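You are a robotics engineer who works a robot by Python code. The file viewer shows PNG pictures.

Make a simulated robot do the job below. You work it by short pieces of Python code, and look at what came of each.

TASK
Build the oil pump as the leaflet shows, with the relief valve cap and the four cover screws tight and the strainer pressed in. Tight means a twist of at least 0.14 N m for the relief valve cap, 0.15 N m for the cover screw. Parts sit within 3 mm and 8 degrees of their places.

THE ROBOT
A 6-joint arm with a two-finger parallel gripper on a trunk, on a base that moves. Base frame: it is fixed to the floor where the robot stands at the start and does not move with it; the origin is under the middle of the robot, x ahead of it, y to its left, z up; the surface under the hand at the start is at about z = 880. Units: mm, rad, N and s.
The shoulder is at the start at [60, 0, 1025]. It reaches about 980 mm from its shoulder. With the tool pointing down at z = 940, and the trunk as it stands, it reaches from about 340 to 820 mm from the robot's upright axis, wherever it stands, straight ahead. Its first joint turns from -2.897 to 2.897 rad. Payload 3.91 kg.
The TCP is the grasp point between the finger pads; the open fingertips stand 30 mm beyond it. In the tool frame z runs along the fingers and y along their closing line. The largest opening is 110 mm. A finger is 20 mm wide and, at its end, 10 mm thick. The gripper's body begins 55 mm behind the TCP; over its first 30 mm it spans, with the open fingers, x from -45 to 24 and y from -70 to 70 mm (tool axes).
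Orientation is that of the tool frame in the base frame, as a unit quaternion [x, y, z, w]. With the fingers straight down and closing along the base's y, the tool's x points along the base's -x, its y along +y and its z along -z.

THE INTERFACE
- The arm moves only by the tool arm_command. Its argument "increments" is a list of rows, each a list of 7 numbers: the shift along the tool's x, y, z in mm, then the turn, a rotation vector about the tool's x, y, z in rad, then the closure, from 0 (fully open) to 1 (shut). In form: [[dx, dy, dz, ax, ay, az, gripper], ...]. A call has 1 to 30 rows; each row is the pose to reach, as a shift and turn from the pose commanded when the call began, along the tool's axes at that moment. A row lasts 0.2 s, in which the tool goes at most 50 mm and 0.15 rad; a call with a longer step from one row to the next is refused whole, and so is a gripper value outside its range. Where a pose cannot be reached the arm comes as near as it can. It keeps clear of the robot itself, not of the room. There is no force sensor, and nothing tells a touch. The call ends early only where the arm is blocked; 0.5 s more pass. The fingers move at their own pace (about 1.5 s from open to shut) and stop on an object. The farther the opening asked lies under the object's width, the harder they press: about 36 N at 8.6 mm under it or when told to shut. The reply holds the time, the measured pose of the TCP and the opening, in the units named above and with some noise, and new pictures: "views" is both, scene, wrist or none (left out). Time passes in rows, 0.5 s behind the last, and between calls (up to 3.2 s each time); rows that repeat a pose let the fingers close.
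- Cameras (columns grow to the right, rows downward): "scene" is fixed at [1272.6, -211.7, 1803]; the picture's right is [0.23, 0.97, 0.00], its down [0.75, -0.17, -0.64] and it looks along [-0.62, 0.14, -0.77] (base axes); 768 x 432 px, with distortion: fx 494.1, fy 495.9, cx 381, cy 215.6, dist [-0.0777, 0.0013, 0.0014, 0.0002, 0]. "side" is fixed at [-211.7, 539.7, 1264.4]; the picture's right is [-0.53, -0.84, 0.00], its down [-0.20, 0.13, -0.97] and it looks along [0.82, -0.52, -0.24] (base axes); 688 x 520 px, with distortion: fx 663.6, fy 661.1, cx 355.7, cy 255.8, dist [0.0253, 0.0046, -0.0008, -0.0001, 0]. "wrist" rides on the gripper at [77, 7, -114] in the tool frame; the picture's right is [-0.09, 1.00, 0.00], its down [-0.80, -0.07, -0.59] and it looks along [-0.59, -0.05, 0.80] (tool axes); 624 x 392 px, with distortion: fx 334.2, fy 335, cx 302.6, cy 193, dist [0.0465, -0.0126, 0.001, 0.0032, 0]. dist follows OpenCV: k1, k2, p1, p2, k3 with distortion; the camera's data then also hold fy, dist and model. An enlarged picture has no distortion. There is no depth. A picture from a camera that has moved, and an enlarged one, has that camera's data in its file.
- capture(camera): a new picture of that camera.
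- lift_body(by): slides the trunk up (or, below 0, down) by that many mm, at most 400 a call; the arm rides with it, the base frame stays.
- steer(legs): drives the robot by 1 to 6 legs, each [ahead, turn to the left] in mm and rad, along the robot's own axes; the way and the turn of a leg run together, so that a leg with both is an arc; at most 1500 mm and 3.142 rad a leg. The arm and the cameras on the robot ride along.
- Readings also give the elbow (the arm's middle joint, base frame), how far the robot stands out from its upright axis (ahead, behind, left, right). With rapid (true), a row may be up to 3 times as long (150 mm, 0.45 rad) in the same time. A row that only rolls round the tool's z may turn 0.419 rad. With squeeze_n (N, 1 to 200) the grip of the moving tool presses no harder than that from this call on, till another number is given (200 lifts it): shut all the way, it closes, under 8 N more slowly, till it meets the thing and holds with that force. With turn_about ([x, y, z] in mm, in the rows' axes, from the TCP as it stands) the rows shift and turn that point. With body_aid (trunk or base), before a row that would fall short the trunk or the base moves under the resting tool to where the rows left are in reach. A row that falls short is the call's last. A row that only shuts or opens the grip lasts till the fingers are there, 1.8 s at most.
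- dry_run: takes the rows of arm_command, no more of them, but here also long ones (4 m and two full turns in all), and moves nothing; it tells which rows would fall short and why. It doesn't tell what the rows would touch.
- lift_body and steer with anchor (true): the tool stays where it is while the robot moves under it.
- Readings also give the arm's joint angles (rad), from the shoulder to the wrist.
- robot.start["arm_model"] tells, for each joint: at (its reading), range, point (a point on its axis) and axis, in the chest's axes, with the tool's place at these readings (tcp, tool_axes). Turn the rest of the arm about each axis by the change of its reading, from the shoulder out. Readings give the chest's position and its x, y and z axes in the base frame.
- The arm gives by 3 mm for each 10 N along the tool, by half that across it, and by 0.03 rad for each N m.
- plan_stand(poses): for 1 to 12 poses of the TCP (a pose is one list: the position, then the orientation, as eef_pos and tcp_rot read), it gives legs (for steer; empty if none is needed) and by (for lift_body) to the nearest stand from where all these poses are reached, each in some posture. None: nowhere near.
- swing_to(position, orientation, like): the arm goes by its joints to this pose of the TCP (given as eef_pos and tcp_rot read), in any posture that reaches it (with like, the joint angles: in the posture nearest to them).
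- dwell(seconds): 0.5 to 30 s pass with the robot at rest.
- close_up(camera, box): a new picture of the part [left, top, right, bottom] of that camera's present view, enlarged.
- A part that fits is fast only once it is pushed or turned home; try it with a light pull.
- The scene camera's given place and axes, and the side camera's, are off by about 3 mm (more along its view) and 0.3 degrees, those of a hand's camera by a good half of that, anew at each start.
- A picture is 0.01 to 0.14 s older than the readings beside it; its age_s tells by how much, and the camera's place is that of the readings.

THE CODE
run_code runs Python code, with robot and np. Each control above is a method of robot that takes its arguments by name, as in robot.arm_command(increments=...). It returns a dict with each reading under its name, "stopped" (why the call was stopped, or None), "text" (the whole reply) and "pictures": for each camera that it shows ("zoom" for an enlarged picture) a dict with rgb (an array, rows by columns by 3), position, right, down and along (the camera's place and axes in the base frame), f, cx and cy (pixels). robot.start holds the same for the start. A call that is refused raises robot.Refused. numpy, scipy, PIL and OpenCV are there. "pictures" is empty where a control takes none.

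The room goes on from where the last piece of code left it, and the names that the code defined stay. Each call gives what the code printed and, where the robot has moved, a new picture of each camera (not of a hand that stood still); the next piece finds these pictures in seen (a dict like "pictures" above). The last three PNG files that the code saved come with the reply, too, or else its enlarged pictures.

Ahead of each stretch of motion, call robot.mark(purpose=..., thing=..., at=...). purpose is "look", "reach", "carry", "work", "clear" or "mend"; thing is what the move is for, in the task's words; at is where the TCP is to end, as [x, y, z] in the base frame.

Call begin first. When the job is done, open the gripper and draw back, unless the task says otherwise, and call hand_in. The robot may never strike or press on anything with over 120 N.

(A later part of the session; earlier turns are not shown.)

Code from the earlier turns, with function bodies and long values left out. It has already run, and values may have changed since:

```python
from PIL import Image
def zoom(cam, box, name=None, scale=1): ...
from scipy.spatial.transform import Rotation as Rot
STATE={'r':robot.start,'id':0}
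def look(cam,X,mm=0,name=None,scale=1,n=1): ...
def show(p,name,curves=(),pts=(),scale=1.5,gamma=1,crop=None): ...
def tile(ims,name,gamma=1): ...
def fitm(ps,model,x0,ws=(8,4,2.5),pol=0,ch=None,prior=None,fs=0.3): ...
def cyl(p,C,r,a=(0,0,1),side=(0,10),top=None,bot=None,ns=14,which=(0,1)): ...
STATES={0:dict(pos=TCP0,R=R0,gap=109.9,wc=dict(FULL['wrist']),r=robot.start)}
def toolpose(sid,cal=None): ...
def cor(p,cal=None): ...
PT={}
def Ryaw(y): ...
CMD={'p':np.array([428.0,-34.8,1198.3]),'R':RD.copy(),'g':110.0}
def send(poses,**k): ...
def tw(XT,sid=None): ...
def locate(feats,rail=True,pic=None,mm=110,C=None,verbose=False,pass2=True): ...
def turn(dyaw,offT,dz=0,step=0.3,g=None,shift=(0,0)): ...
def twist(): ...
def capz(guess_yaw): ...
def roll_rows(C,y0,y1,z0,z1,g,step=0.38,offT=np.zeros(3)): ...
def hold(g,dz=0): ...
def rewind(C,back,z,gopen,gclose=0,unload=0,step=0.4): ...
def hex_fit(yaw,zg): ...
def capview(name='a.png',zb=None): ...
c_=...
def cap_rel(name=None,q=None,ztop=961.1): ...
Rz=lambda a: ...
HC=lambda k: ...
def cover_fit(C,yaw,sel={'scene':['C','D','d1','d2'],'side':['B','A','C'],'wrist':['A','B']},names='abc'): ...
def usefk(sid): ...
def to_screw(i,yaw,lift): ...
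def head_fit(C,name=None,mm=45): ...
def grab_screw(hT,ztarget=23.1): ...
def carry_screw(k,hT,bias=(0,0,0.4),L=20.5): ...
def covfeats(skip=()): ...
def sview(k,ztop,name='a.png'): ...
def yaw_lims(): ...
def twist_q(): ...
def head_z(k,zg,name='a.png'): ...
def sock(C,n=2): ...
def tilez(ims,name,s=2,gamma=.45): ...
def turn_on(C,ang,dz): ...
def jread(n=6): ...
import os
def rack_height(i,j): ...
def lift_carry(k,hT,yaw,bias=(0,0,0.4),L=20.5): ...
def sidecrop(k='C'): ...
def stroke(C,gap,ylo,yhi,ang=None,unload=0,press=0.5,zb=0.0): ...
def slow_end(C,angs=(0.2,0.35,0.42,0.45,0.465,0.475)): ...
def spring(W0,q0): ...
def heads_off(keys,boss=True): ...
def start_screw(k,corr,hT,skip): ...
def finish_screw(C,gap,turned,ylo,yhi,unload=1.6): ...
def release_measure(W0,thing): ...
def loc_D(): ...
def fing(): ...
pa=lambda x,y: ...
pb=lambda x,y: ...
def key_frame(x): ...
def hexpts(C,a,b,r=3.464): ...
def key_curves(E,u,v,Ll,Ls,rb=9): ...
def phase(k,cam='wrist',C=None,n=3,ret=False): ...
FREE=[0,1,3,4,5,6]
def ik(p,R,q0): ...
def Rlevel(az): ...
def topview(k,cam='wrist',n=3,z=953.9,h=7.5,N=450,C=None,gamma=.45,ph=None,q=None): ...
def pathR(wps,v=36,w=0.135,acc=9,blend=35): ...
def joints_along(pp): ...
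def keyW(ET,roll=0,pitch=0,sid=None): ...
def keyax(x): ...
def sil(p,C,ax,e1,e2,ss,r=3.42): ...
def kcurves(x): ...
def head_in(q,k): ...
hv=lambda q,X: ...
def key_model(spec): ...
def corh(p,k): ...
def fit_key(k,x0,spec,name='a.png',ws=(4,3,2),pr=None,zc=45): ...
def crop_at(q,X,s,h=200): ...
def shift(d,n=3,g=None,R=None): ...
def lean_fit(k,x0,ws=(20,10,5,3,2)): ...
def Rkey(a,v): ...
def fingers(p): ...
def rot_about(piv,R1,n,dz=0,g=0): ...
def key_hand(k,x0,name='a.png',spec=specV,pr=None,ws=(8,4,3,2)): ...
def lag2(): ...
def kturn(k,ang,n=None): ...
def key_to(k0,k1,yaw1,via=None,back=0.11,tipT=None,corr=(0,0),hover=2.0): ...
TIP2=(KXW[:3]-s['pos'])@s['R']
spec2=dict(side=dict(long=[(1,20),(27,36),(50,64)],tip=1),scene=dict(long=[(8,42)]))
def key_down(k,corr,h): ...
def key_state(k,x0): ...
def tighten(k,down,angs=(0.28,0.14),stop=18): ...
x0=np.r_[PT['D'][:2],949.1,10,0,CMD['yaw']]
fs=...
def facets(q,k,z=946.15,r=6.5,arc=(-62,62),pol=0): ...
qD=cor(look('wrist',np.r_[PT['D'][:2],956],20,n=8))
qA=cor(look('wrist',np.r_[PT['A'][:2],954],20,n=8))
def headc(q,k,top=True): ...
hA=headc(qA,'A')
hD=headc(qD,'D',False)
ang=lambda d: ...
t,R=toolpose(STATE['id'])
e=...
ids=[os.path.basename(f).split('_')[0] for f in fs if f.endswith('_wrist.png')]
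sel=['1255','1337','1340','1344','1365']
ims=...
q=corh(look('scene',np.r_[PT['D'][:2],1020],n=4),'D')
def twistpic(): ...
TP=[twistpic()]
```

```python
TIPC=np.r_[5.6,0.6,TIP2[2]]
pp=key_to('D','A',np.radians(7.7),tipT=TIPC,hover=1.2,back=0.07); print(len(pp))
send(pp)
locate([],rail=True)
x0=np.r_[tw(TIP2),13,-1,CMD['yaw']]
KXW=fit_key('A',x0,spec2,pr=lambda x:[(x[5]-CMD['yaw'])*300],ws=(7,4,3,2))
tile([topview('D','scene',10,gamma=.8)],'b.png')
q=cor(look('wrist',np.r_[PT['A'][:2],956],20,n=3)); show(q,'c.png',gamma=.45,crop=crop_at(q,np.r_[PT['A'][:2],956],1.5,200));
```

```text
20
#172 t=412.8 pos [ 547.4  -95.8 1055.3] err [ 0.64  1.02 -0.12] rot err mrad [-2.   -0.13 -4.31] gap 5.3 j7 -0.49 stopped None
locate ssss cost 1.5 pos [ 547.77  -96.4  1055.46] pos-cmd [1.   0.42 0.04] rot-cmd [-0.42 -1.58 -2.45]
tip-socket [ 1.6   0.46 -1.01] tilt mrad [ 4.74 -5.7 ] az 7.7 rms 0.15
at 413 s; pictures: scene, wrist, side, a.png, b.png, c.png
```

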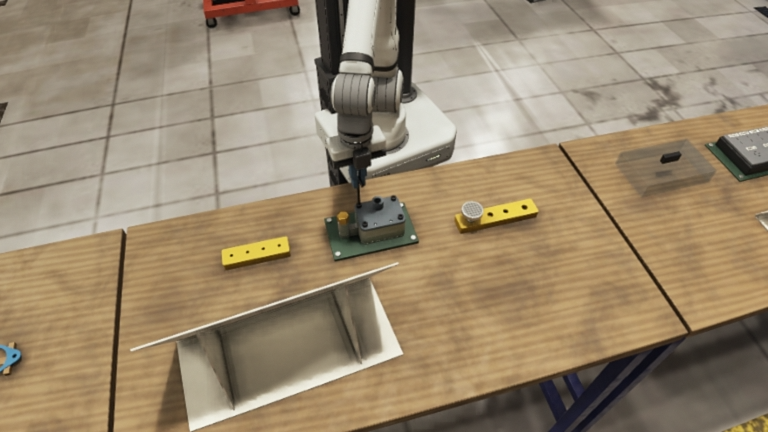

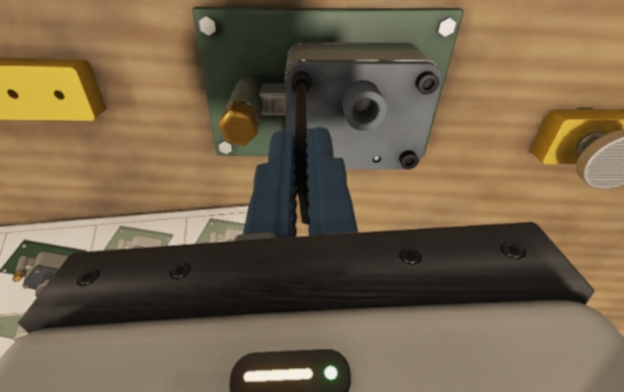

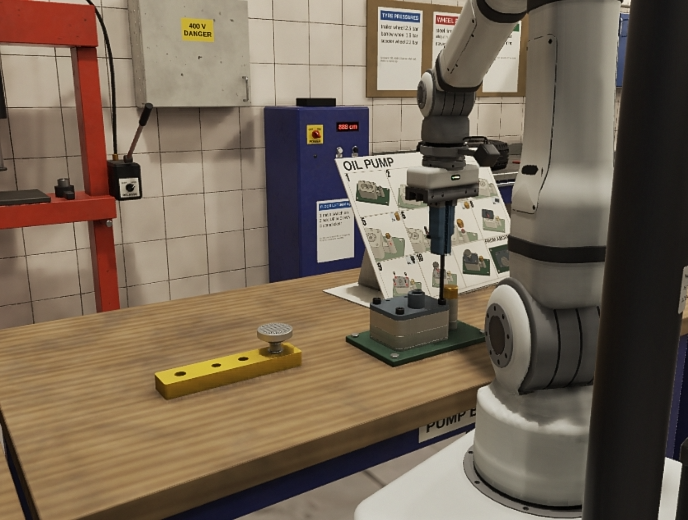

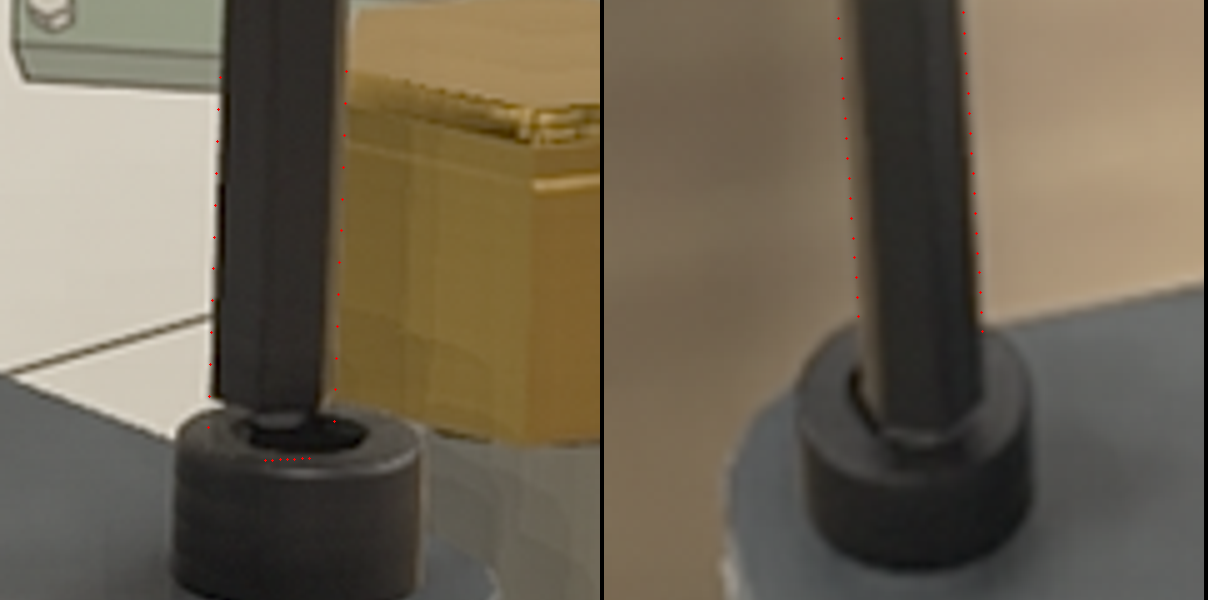

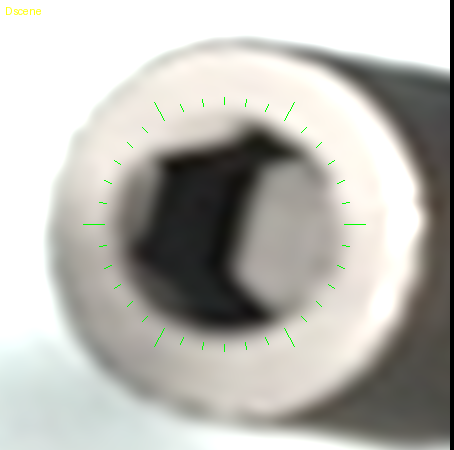

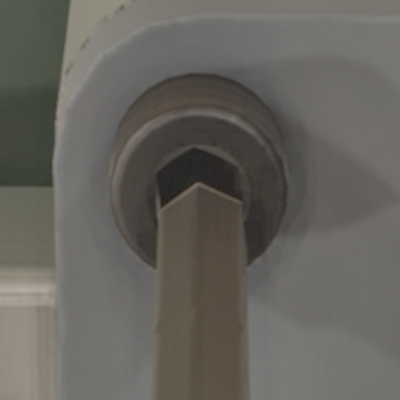

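```python
def key_down(k,corr,h):
    robot.mark(purpose='work',thing='hex key in the cover screw in hole '+k,at=[float(v) for v in CMD['p']+np.r_[corr,-h-5]])
    p=CMD['p']+np.r_[corr,0]; R=CMD['R']; y=CMD['yaw']
    send([(q,R,0,y,0.) for q in (CMD['p']+np.r_[np.array(corr)*0.6,-0.15*h],p-[0,0,0.45*h],p-[0,0,h],p-[0,0,h+0.6],p-[0,0,h+1.4])])
key_down('A',[-1.85,-0.35],1.3)
KXW=key_state('A',KXW)
```

```text
#173 t=414.0 pos [ 544.4  -96.8 1052.5] err [-0.51  0.37 -0.22] rot err mrad [-2.   -0.13 -4.31] gap 5.3 j7 -0.494 stopped None
locate ssss cost 1.3 pos [ 545.2   -96.48 1053.34] pos-cmd [0.29 0.69 0.62] rot-cmd [-0.43 -1.83 -1.88]
tip-socket [-0.47  0.02 -0.9 ] tilt mrad [ 3.2  -4.71] az 7.7 rms 0.17
at 414 s; pictures: scene, wrist, side, a.png, b.png
```

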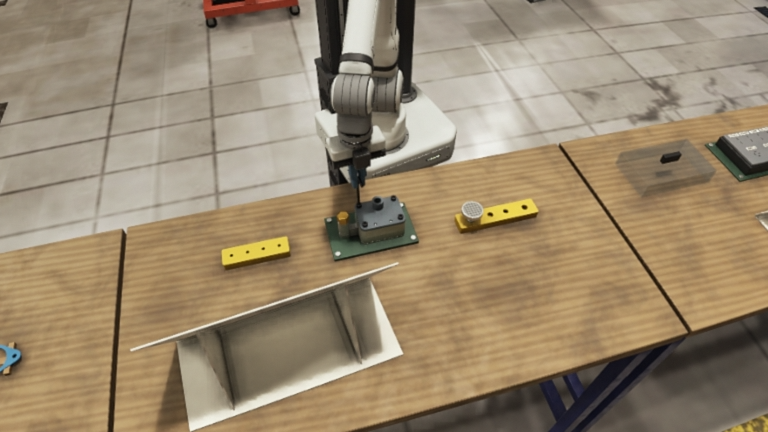

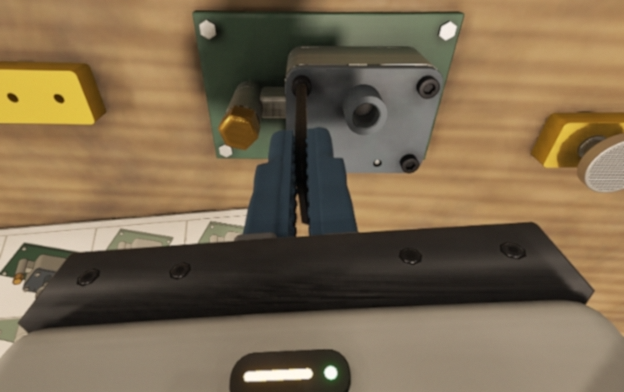

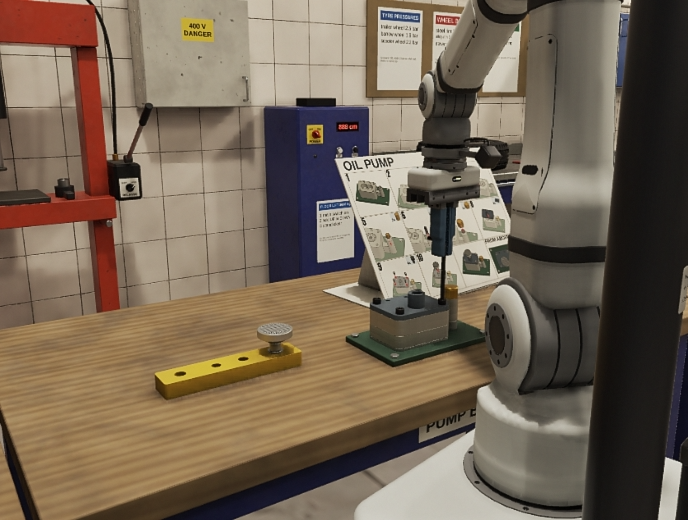

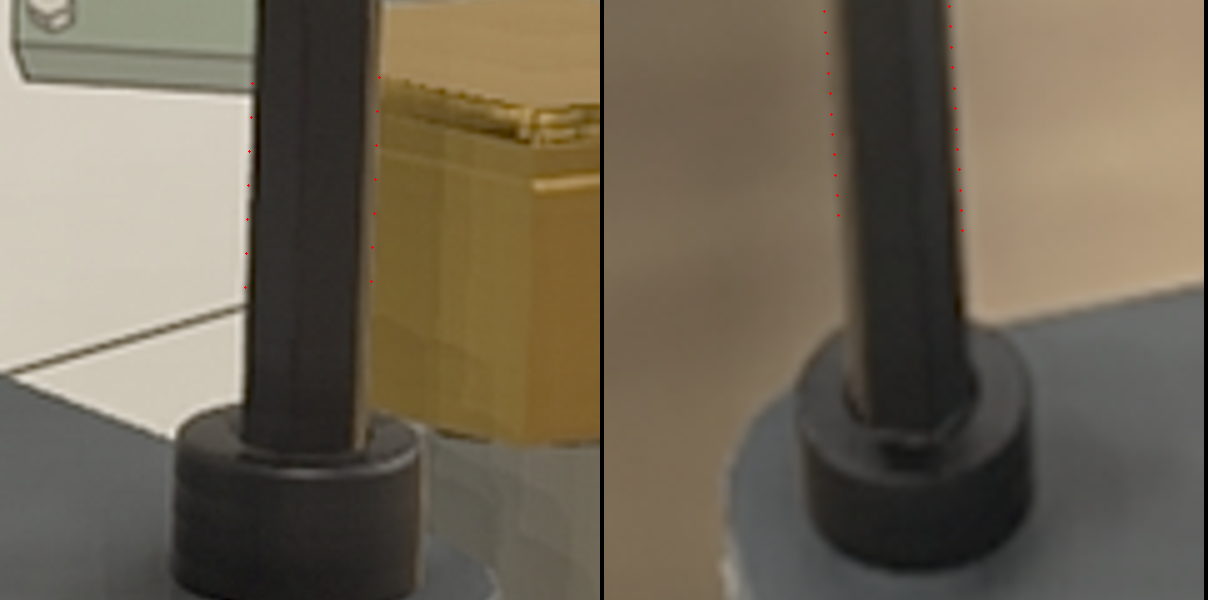

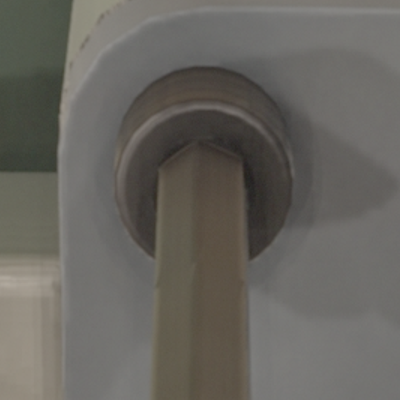

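```python
send([(CMD['p']+d,CMD['R'],0,CMD['yaw'],0.) for d in np.array([[0.45,0,0],[0.5,0,-0.8],[0.45,0,-2.2]])])
KXW=key_state('A',KXW)
```

```text
#174 t=414.9 pos [ 545.3  -96.2 1050.1] err [-0.06  0.97 -0.42] rot err mrad [-1.86 -2.13 -4.31] gap 5.3 j7 -0.494 stopped None
locate ssss cost 0.9 pos [ 545.41  -96.59 1050.44] pos-cmd [ 0.05  0.58 -0.08] rot-cmd [-0.42 -1.62 -1.99]
tip-socket [-0.39  0.03 -3.79] tilt mrad [ 3.01 -4.65] az 7.7 rms 0.18
at 415 s; pictures: scene, wrist, side, a.png, b.png
```

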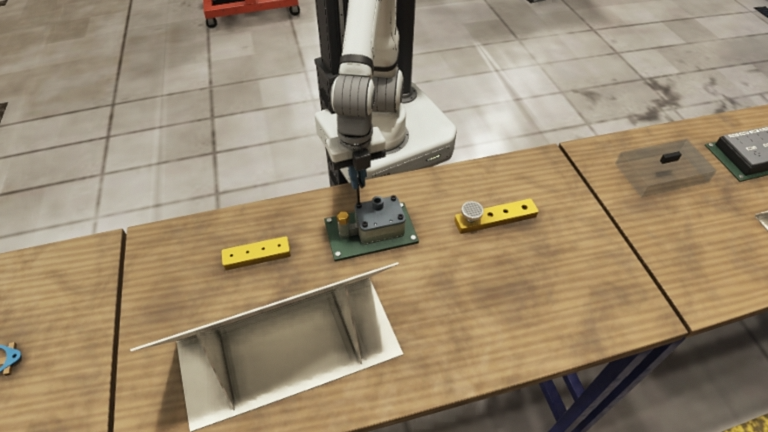

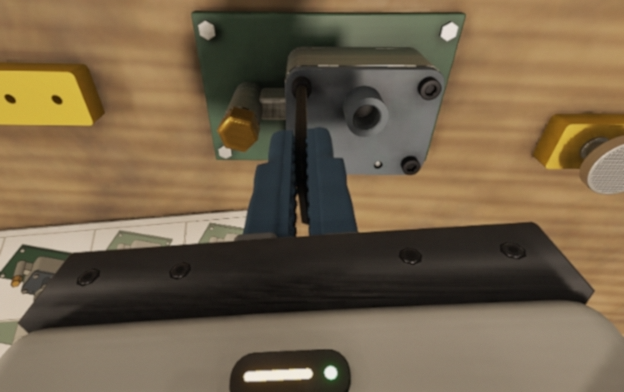

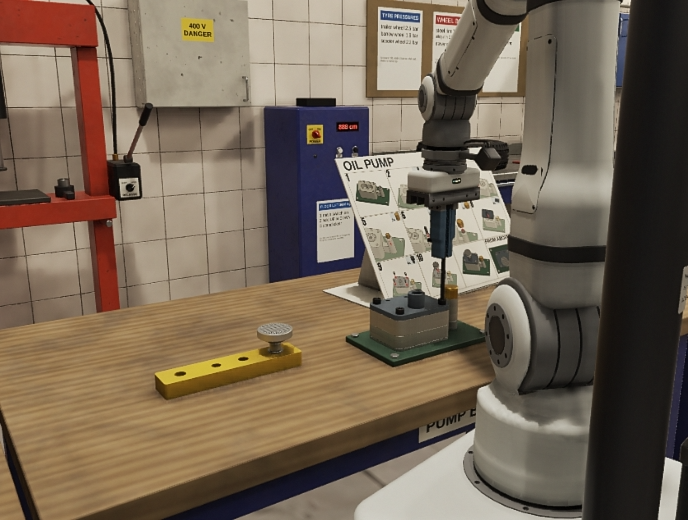

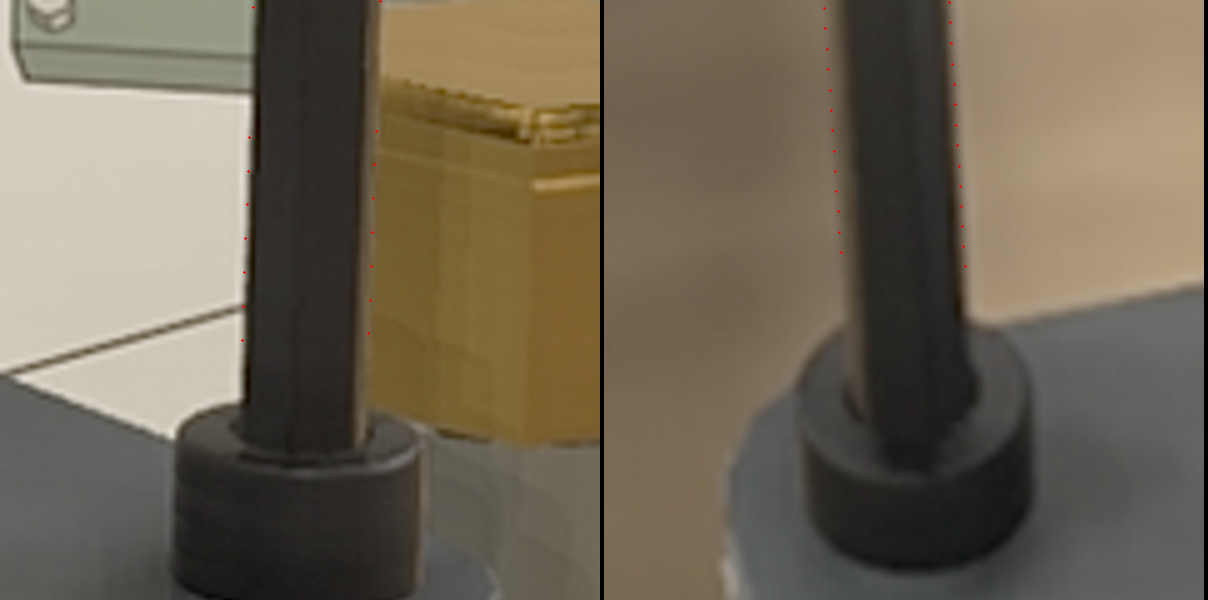

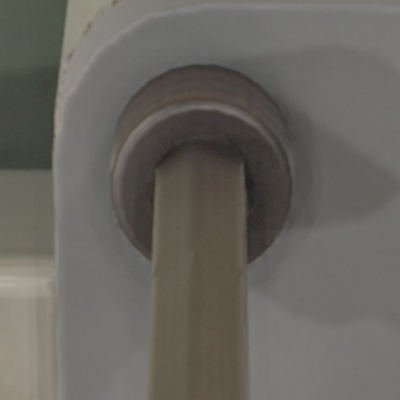

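```python
TP=[twistpic()]
tipc,L=tighten('A',1.5,angs=(0.5,)); print(tipc,L); TP.append(twistpic()); tilez(TP,'b.png',1.5,.7)
assert L[0]>5
TIPC=np.r_[tipc[:2],TIP2[2]]
pp=key_to('A','C',np.radians(32),via=(582,-66),tipT=TIPC,hover=1.4,back=0.13); print(len(pp))
send(pp)
locate([],rail=True)
x0=np.r_[tw(TIP2),3,-1,CMD['yaw']]
spec3=dict(side=dict(long=[(3,20),(27,36),(50,64)]),scene=dict(long=[(8,42)]))
KXW=fit_key('C',x0,spec3,pr=lambda x:[(x[5]-CMD['yaw'])*300,(x[2]-x0[2])*10],ws=(10,6,3,2))
q=cor(look('wrist',np.r_[PT['C'][:2],956],20,n=3)); c_=np.array(show(q,None,gamma=.45,crop=crop_at(q,np.r_[PT['C'][:2],956],1.5,200)))
tile([c_,topview('A','scene',8,gamma=.8)],'c.png')
```

```text
#175 t=417.4 pos [ 544.2  -98.6 1049.3] err [-0.55  0.58  0.28] rot err mrad [-6.27 -0.88  1.43] gap 5.5 j7 0.002 stopped None
   lag 1.1
[ 4.17  0.76 99.92] [np.float64(1.0827551388863086)]
Traceback (most recent call last):
  File "code151", line 3, in <module>
    assert L[0]>5
           ^^^^^^
AssertionError
at 417 s; pictures: scene, wrist, side, b.png
```

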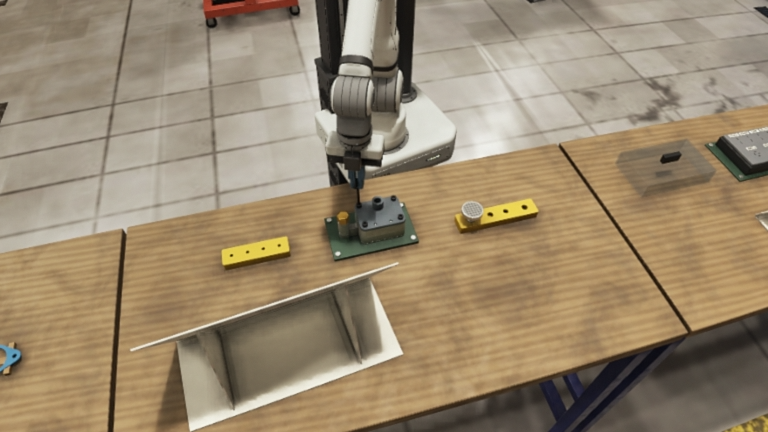

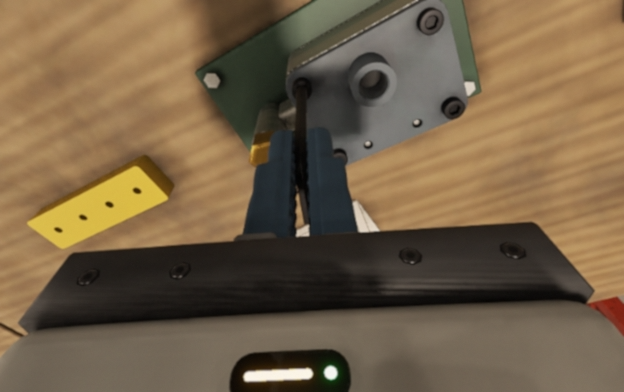

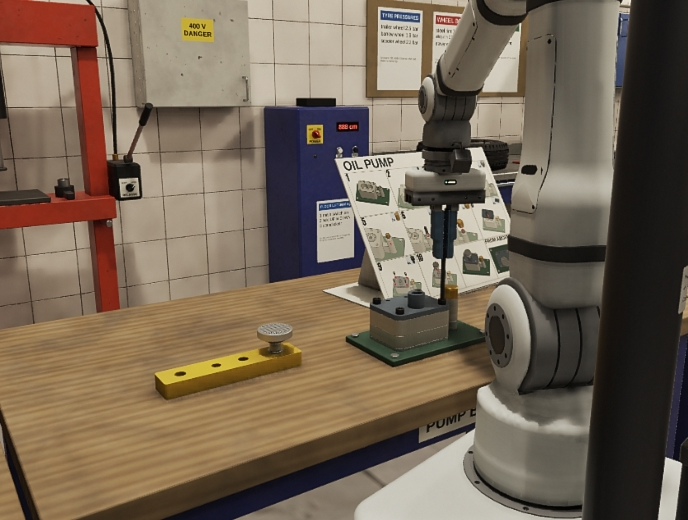

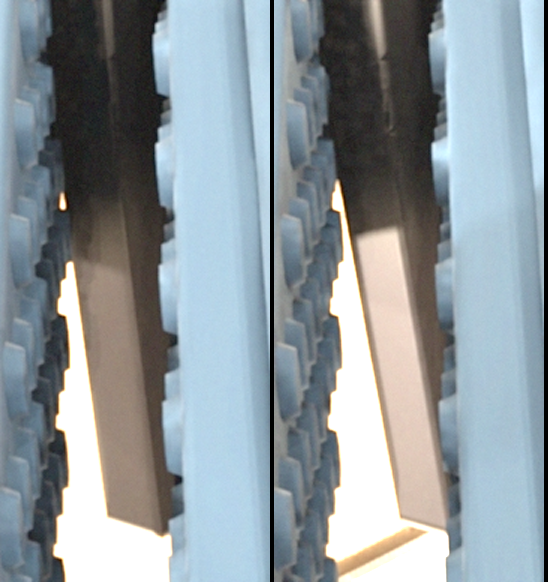

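```python
l=kturn('A',-0.07,2); TP.append(twistpic()); tilez(TP,'b.png',1.5,.7)
TIPC=np.r_[tipc[:2],TIP2[2]]
pp=key_to('A','C',np.radians(32),via=(582,-66),tipT=TIPC,hover=1.4,back=0.06); print(len(pp))
if l<-5:
    send(pp)
    locate([],rail=True)
    x0=np.r_[tw(TIP2),3,-1,CMD['yaw']]
    spec3=dict(side=dict(long=[(3,20),(27,36),(50,64)]),scene=dict(long=[(8,42)]))
    KXW=fit_key('C',x0,spec3,pr=lambda x:[(x[5]-CMD['yaw'])*300,(x[2]-x0[2])*10],ws=(10,6,3,2))
    q=cor(look('wrist',np.r_[PT['C'][:2],956],20,n=3)); c_=np.array(show(q,None,gamma=.45,crop=crop_at(q,np.r_[PT['C'][:2],956],1.5,200)))
    tile([c_,topview('A','scene',8,gamma=.8)],'c.png')
```

```text
#176 t=418.3 pos [ 544.   -99.  1049.3] err [-0.9  -0.08  0.28] rot err mrad [ 1.68 -2.27 -1.48] gap 5.3 j7 -0.079 stopped None
   turned to -0.296 lag -0.1
18
at 418 s; pictures: scene, wrist, side, b.png
```

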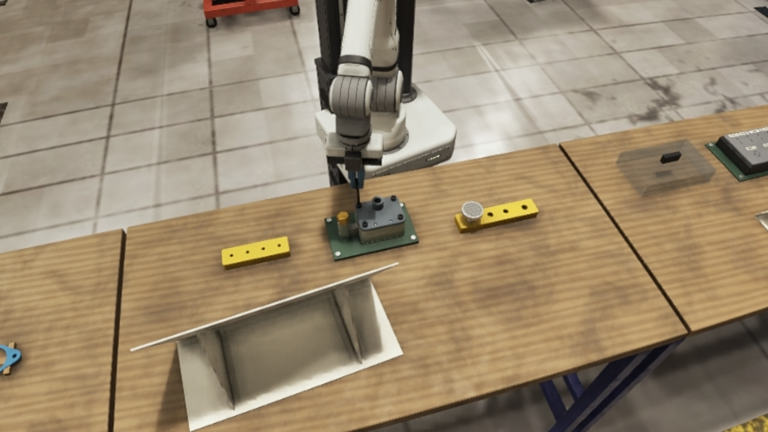

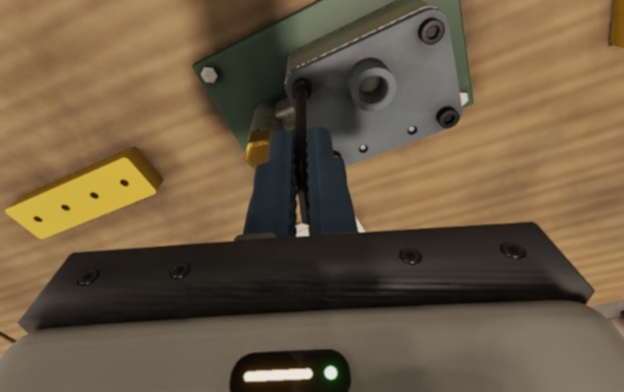

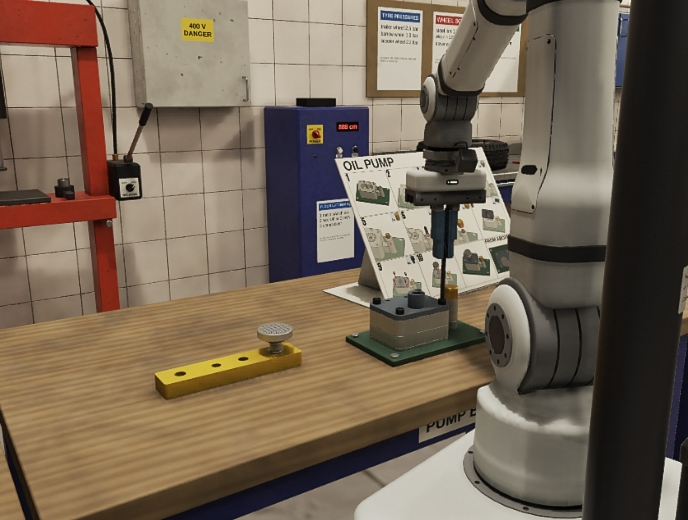

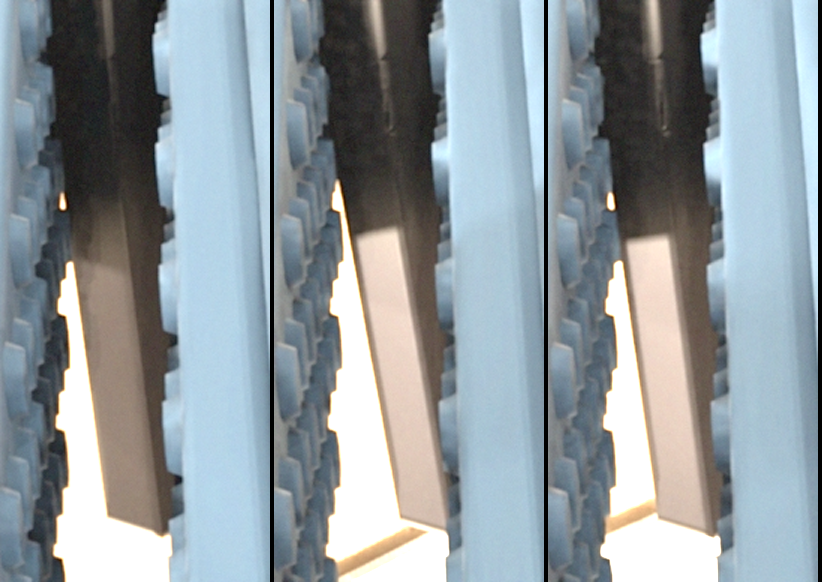

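```python
send(pp)
locate([],rail=True)
x0=np.r_[tw(TIP2),3,-1,CMD['yaw']]
spec3=dict(side=dict(long=[(3,20),(27,36),(50,64)]),scene=dict(long=[(8,42)]))
KXW=fit_key('C',x0,spec3,pr=lambda x:[(x[5]-CMD['yaw'])*300,(x[2]-x0[2])*10],ws=(10,6,3,2))
q=cor(look('wrist',np.r_[PT['C'][:2],956],20,n=3)); c_=np.array(show(q,None,gamma=.45,crop=crop_at(q,np.r_[PT['C'][:2],956],1.5,200)))
tile([c_,topview('A','scene',8,gamma=.8)],'c.png')
```

```text
#177 t=422.2 pos [ 600.2  -12.2 1055.1] err [-0.12 -0.65 -0.52] rot err mrad [-2.47  1.37  0.84] gap 5.3 j7 -0.656 stopped None
locate  cost 0.0 pos [ 602.49  -11.19 1056.18] pos-cmd [2.17 0.36 0.56] rot-cmd [-1.71 -0.39  1.92]
tip-socket [ 0.5  -0.49  1.96] tilt mrad [-6.36  0.98] az 32.0 rms 0.33
at 422 s; pictures: scene, wrist, side, a.png, c.png
```

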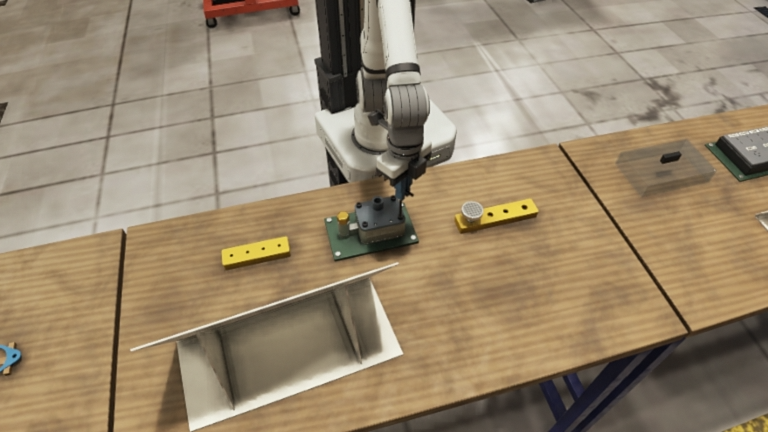

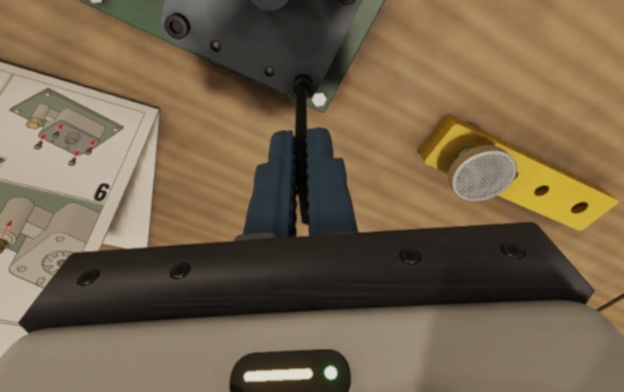

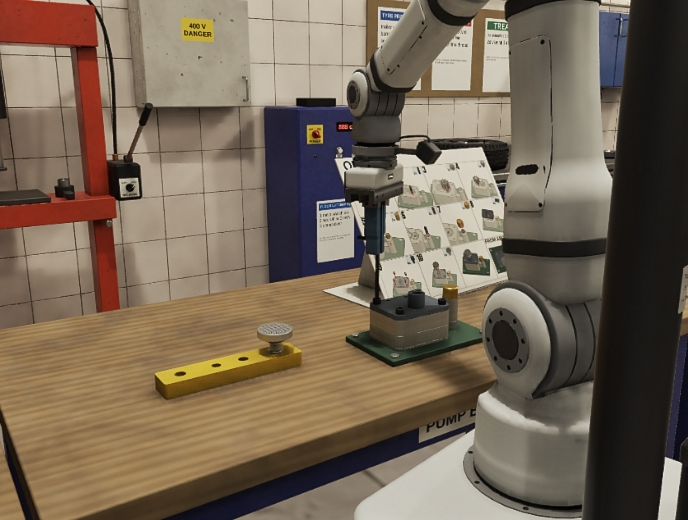

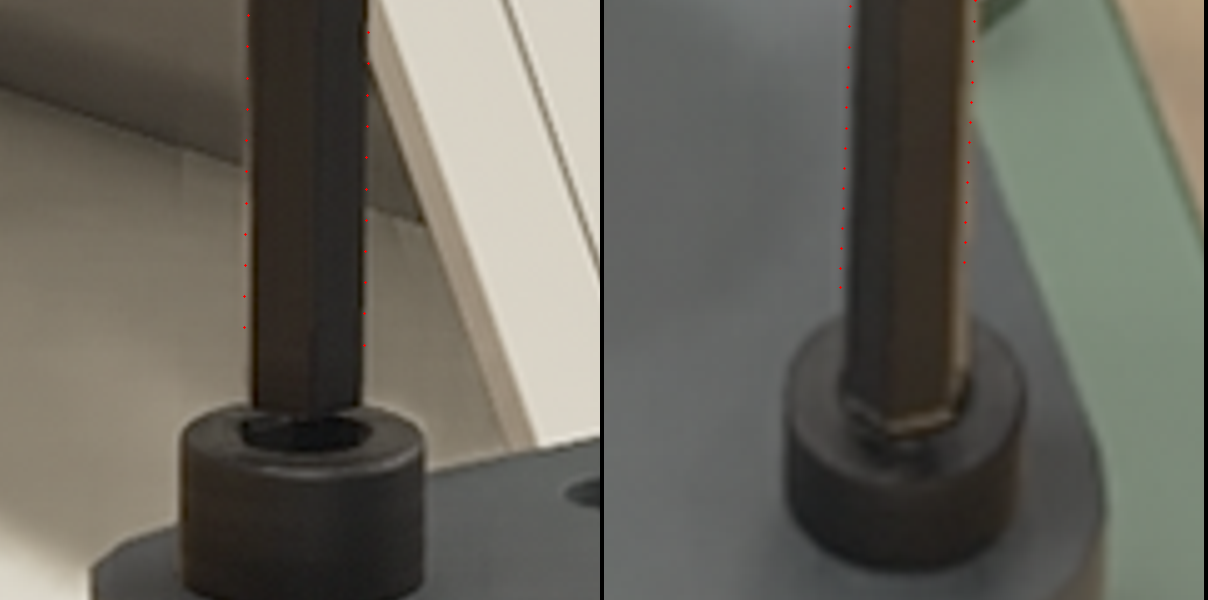

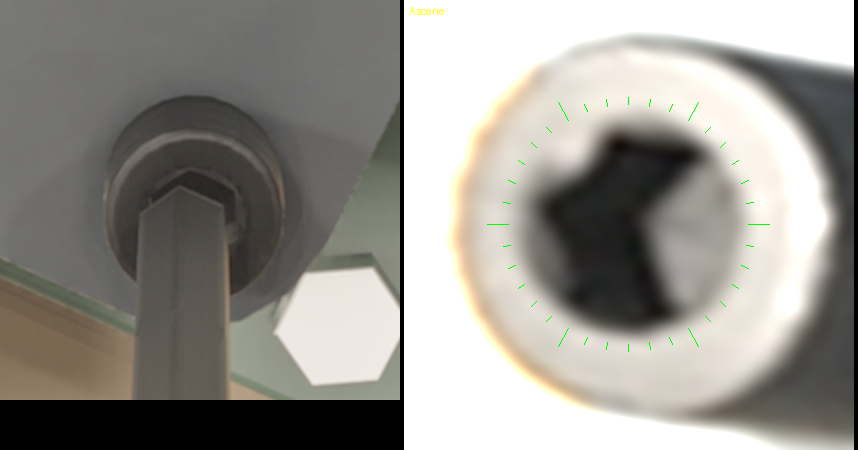

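```python
key_down('C',[-0.15,0.4],1.6)
KXW=key_state('C',KXW)
```

```text
#178 t=423.6 pos [ 600.2  -10.3 1051.6] err [ 0.03  0.85 -1.02] rot err mrad [-4.4   0.82  0.84] gap 5.3 j7 -0.651 stopped None
locate ssss cost 1.6 pos [ 601.08  -11.2  1052.4 ] pos-cmd [ 0.91 -0.06 -0.23] rot-cmd [-2.4   0.5   0.68]
tip-socket [ 0.6  -0.37 -1.82] tilt mrad [-24.57  15.07] az 32.0 rms 0.32
at 424 s; pictures: scene, wrist, side, a.png, b.png
```

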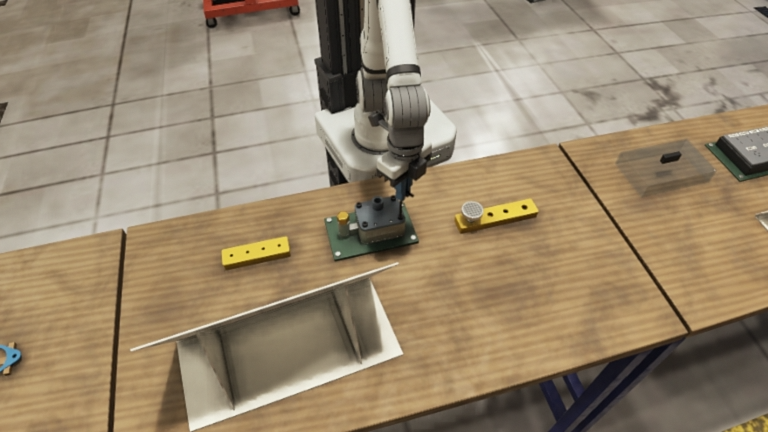

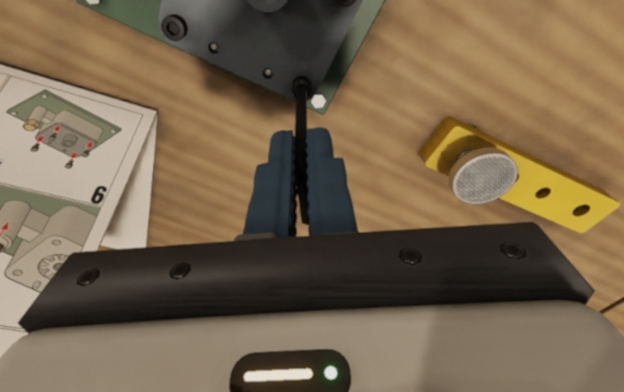

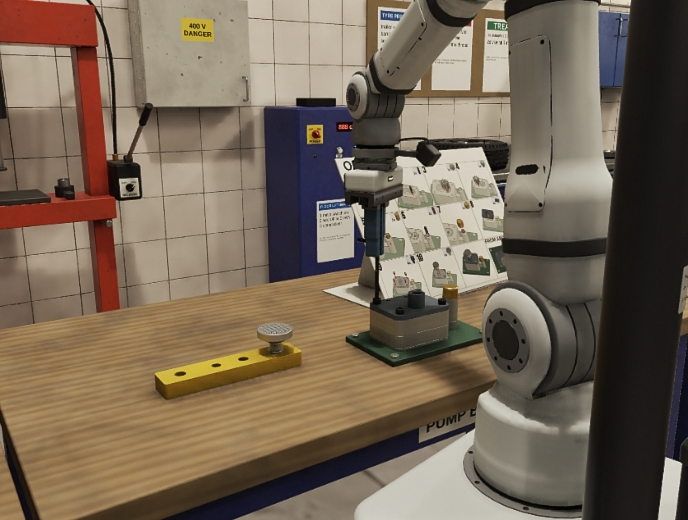

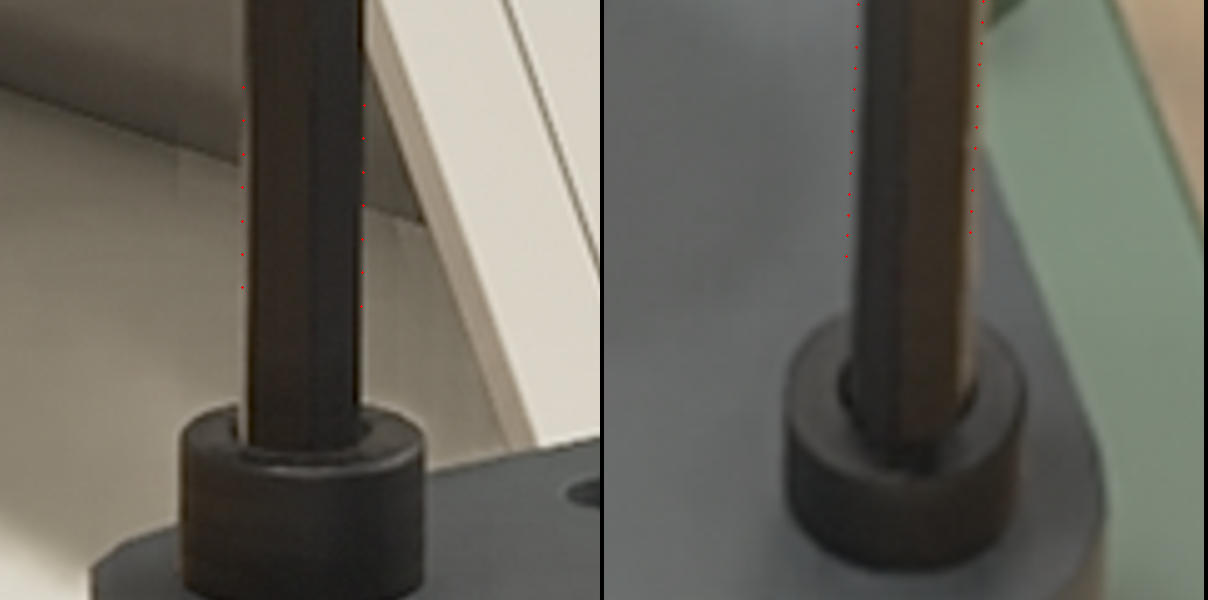

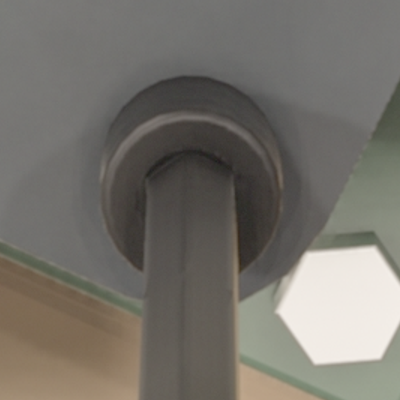

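```python
TP=[twistpic()]
tipc,L=tighten('C',3.5,angs=(0.54,)); print(tipc,L); TP.append(twistpic()); tilez(TP,'b.png',1.5,.7)
locate([],rail=True); print(tw(TIP2)-np.r_[PT['C'][:2],954])
qC=cor(look('wrist',np.r_[PT['C'][:2],956],20,n=6)); facets(qC,'C'); tile([topview('C',q=qC,gamma=.6)],'a.png')
```

```text
#179 t=426.3 pos [ 600.3  -13.9 1048.8] err [-0.34 -0.53 -0.32] rot err mrad [-2.   -0.02  5.49] gap 5.3 j7 -0.122 stopped None
   lag 4.2
[  4.25   0.34 100.02] [np.float64(4.221231185125277)]
locate ssss cost 1.6 pos [ 601.45  -13.64 1049.13] pos-cmd [ 0.8  -0.27  0.01] rot-cmd [-1.25  0.38  3.57]
[-1.3  -0.35 -5.09]
{12: ('0.012', '3.1'), 16: ('0.012', '14.1'), 18: ('0.011', '4.3'), 20: ('0.012', '17.4'), 24: ('0.012', '9.2'), 32: ('0.011', '0.2')}
at 426 s; pictures: scene, wrist, side, b.png, a.png
```

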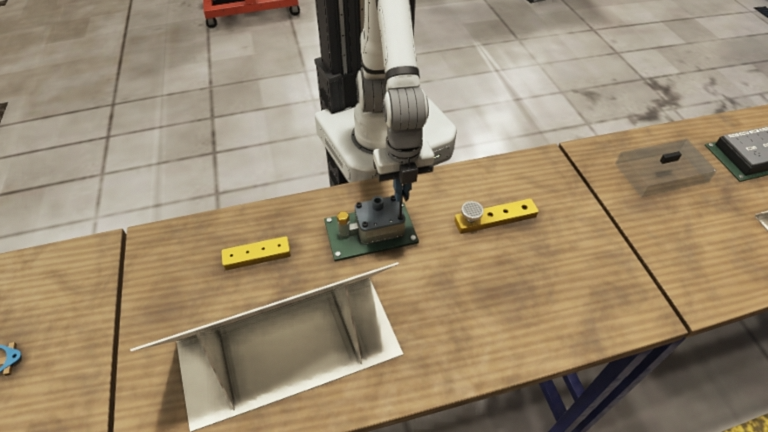

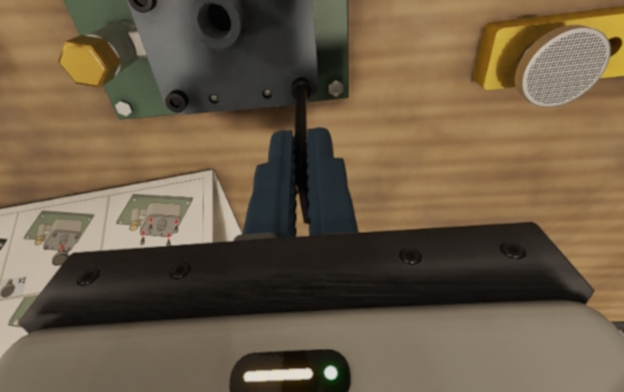

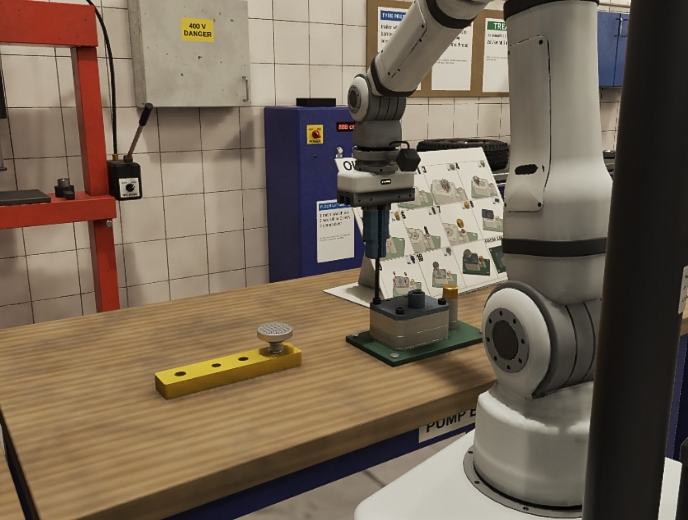

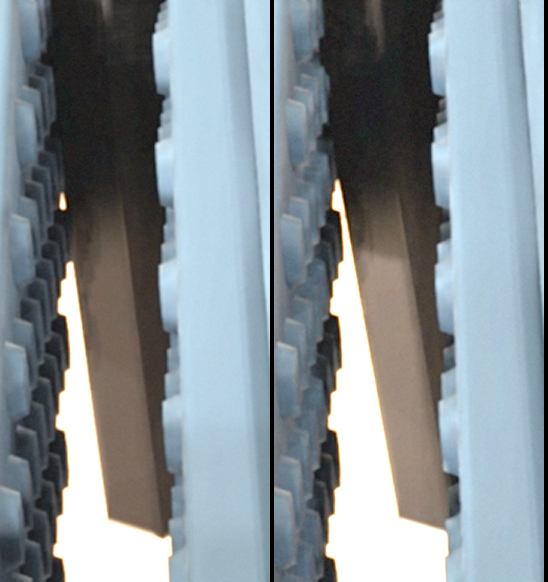

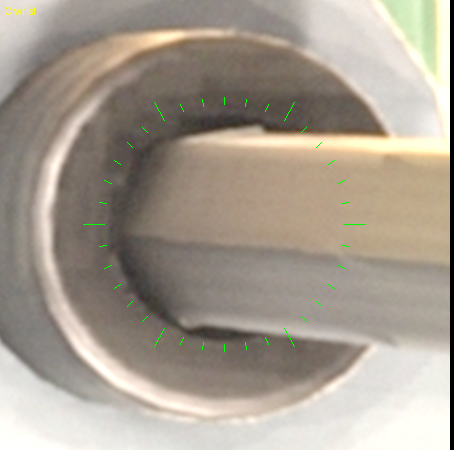

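```python
robot.mark(purpose='clear',thing='hex key (stand it in the socket)',at=[float(v) for v in CMD['p']+[6,1,0]])
piv=np.r_[PT['C'][:2],951.5]; yC=CMD['yaw']+0.135
R1=Rot.from_rotvec(0.06*np.array([-np.sin(yC),np.cos(yC),0])).as_matrix()@Ryaw(yC)
pp=rot_about(piv,R1,4); q=pp[-1]
send(pp+[(q[0],q[1],24,q[3],0.)])
locate([],rail=True)
specC=dict(side=dict(long=[(28,66)],short=[(24,30)]),scene=dict(long=[(14,44)],short=[(20,30)]),wrist=dict(long=[(14,70)],short=[(14,30)]))
x0=np.r_[PT['C'][:2],949.1,75*np.cos(yC),75*np.sin(yC),yC]
KXW=key_hand('C',x0,spec=specC,pr=lambda x:np.r_[(x[:2]-PT['C'][:2]+5e-3*x[3:5]*0.5)*5,(x[2]-949.1)*10],ws=(12,6,3,2))
```

```text
#180 t=427.7 pos [ 606.2  -12.2 1048.4] err [-0.22 -0.3  -0.29] rot err mrad [-3.53  1.89  0.75] gap 24.3 j7 -0.23 stopped None
locate ssss cost 2.2 pos [ 606.95  -11.64 1048.93] pos-cmd [0.53 0.27 0.24] rot-cmd [-1.96  0.17  0.82]
tip-socket [ 1.45 -0.58 -4.39] tilt mrad [67.86 13.04] az 10.3 rms 0.74
at 428 s; pictures: scene, wrist, side, a.png, b.png, c.png
```

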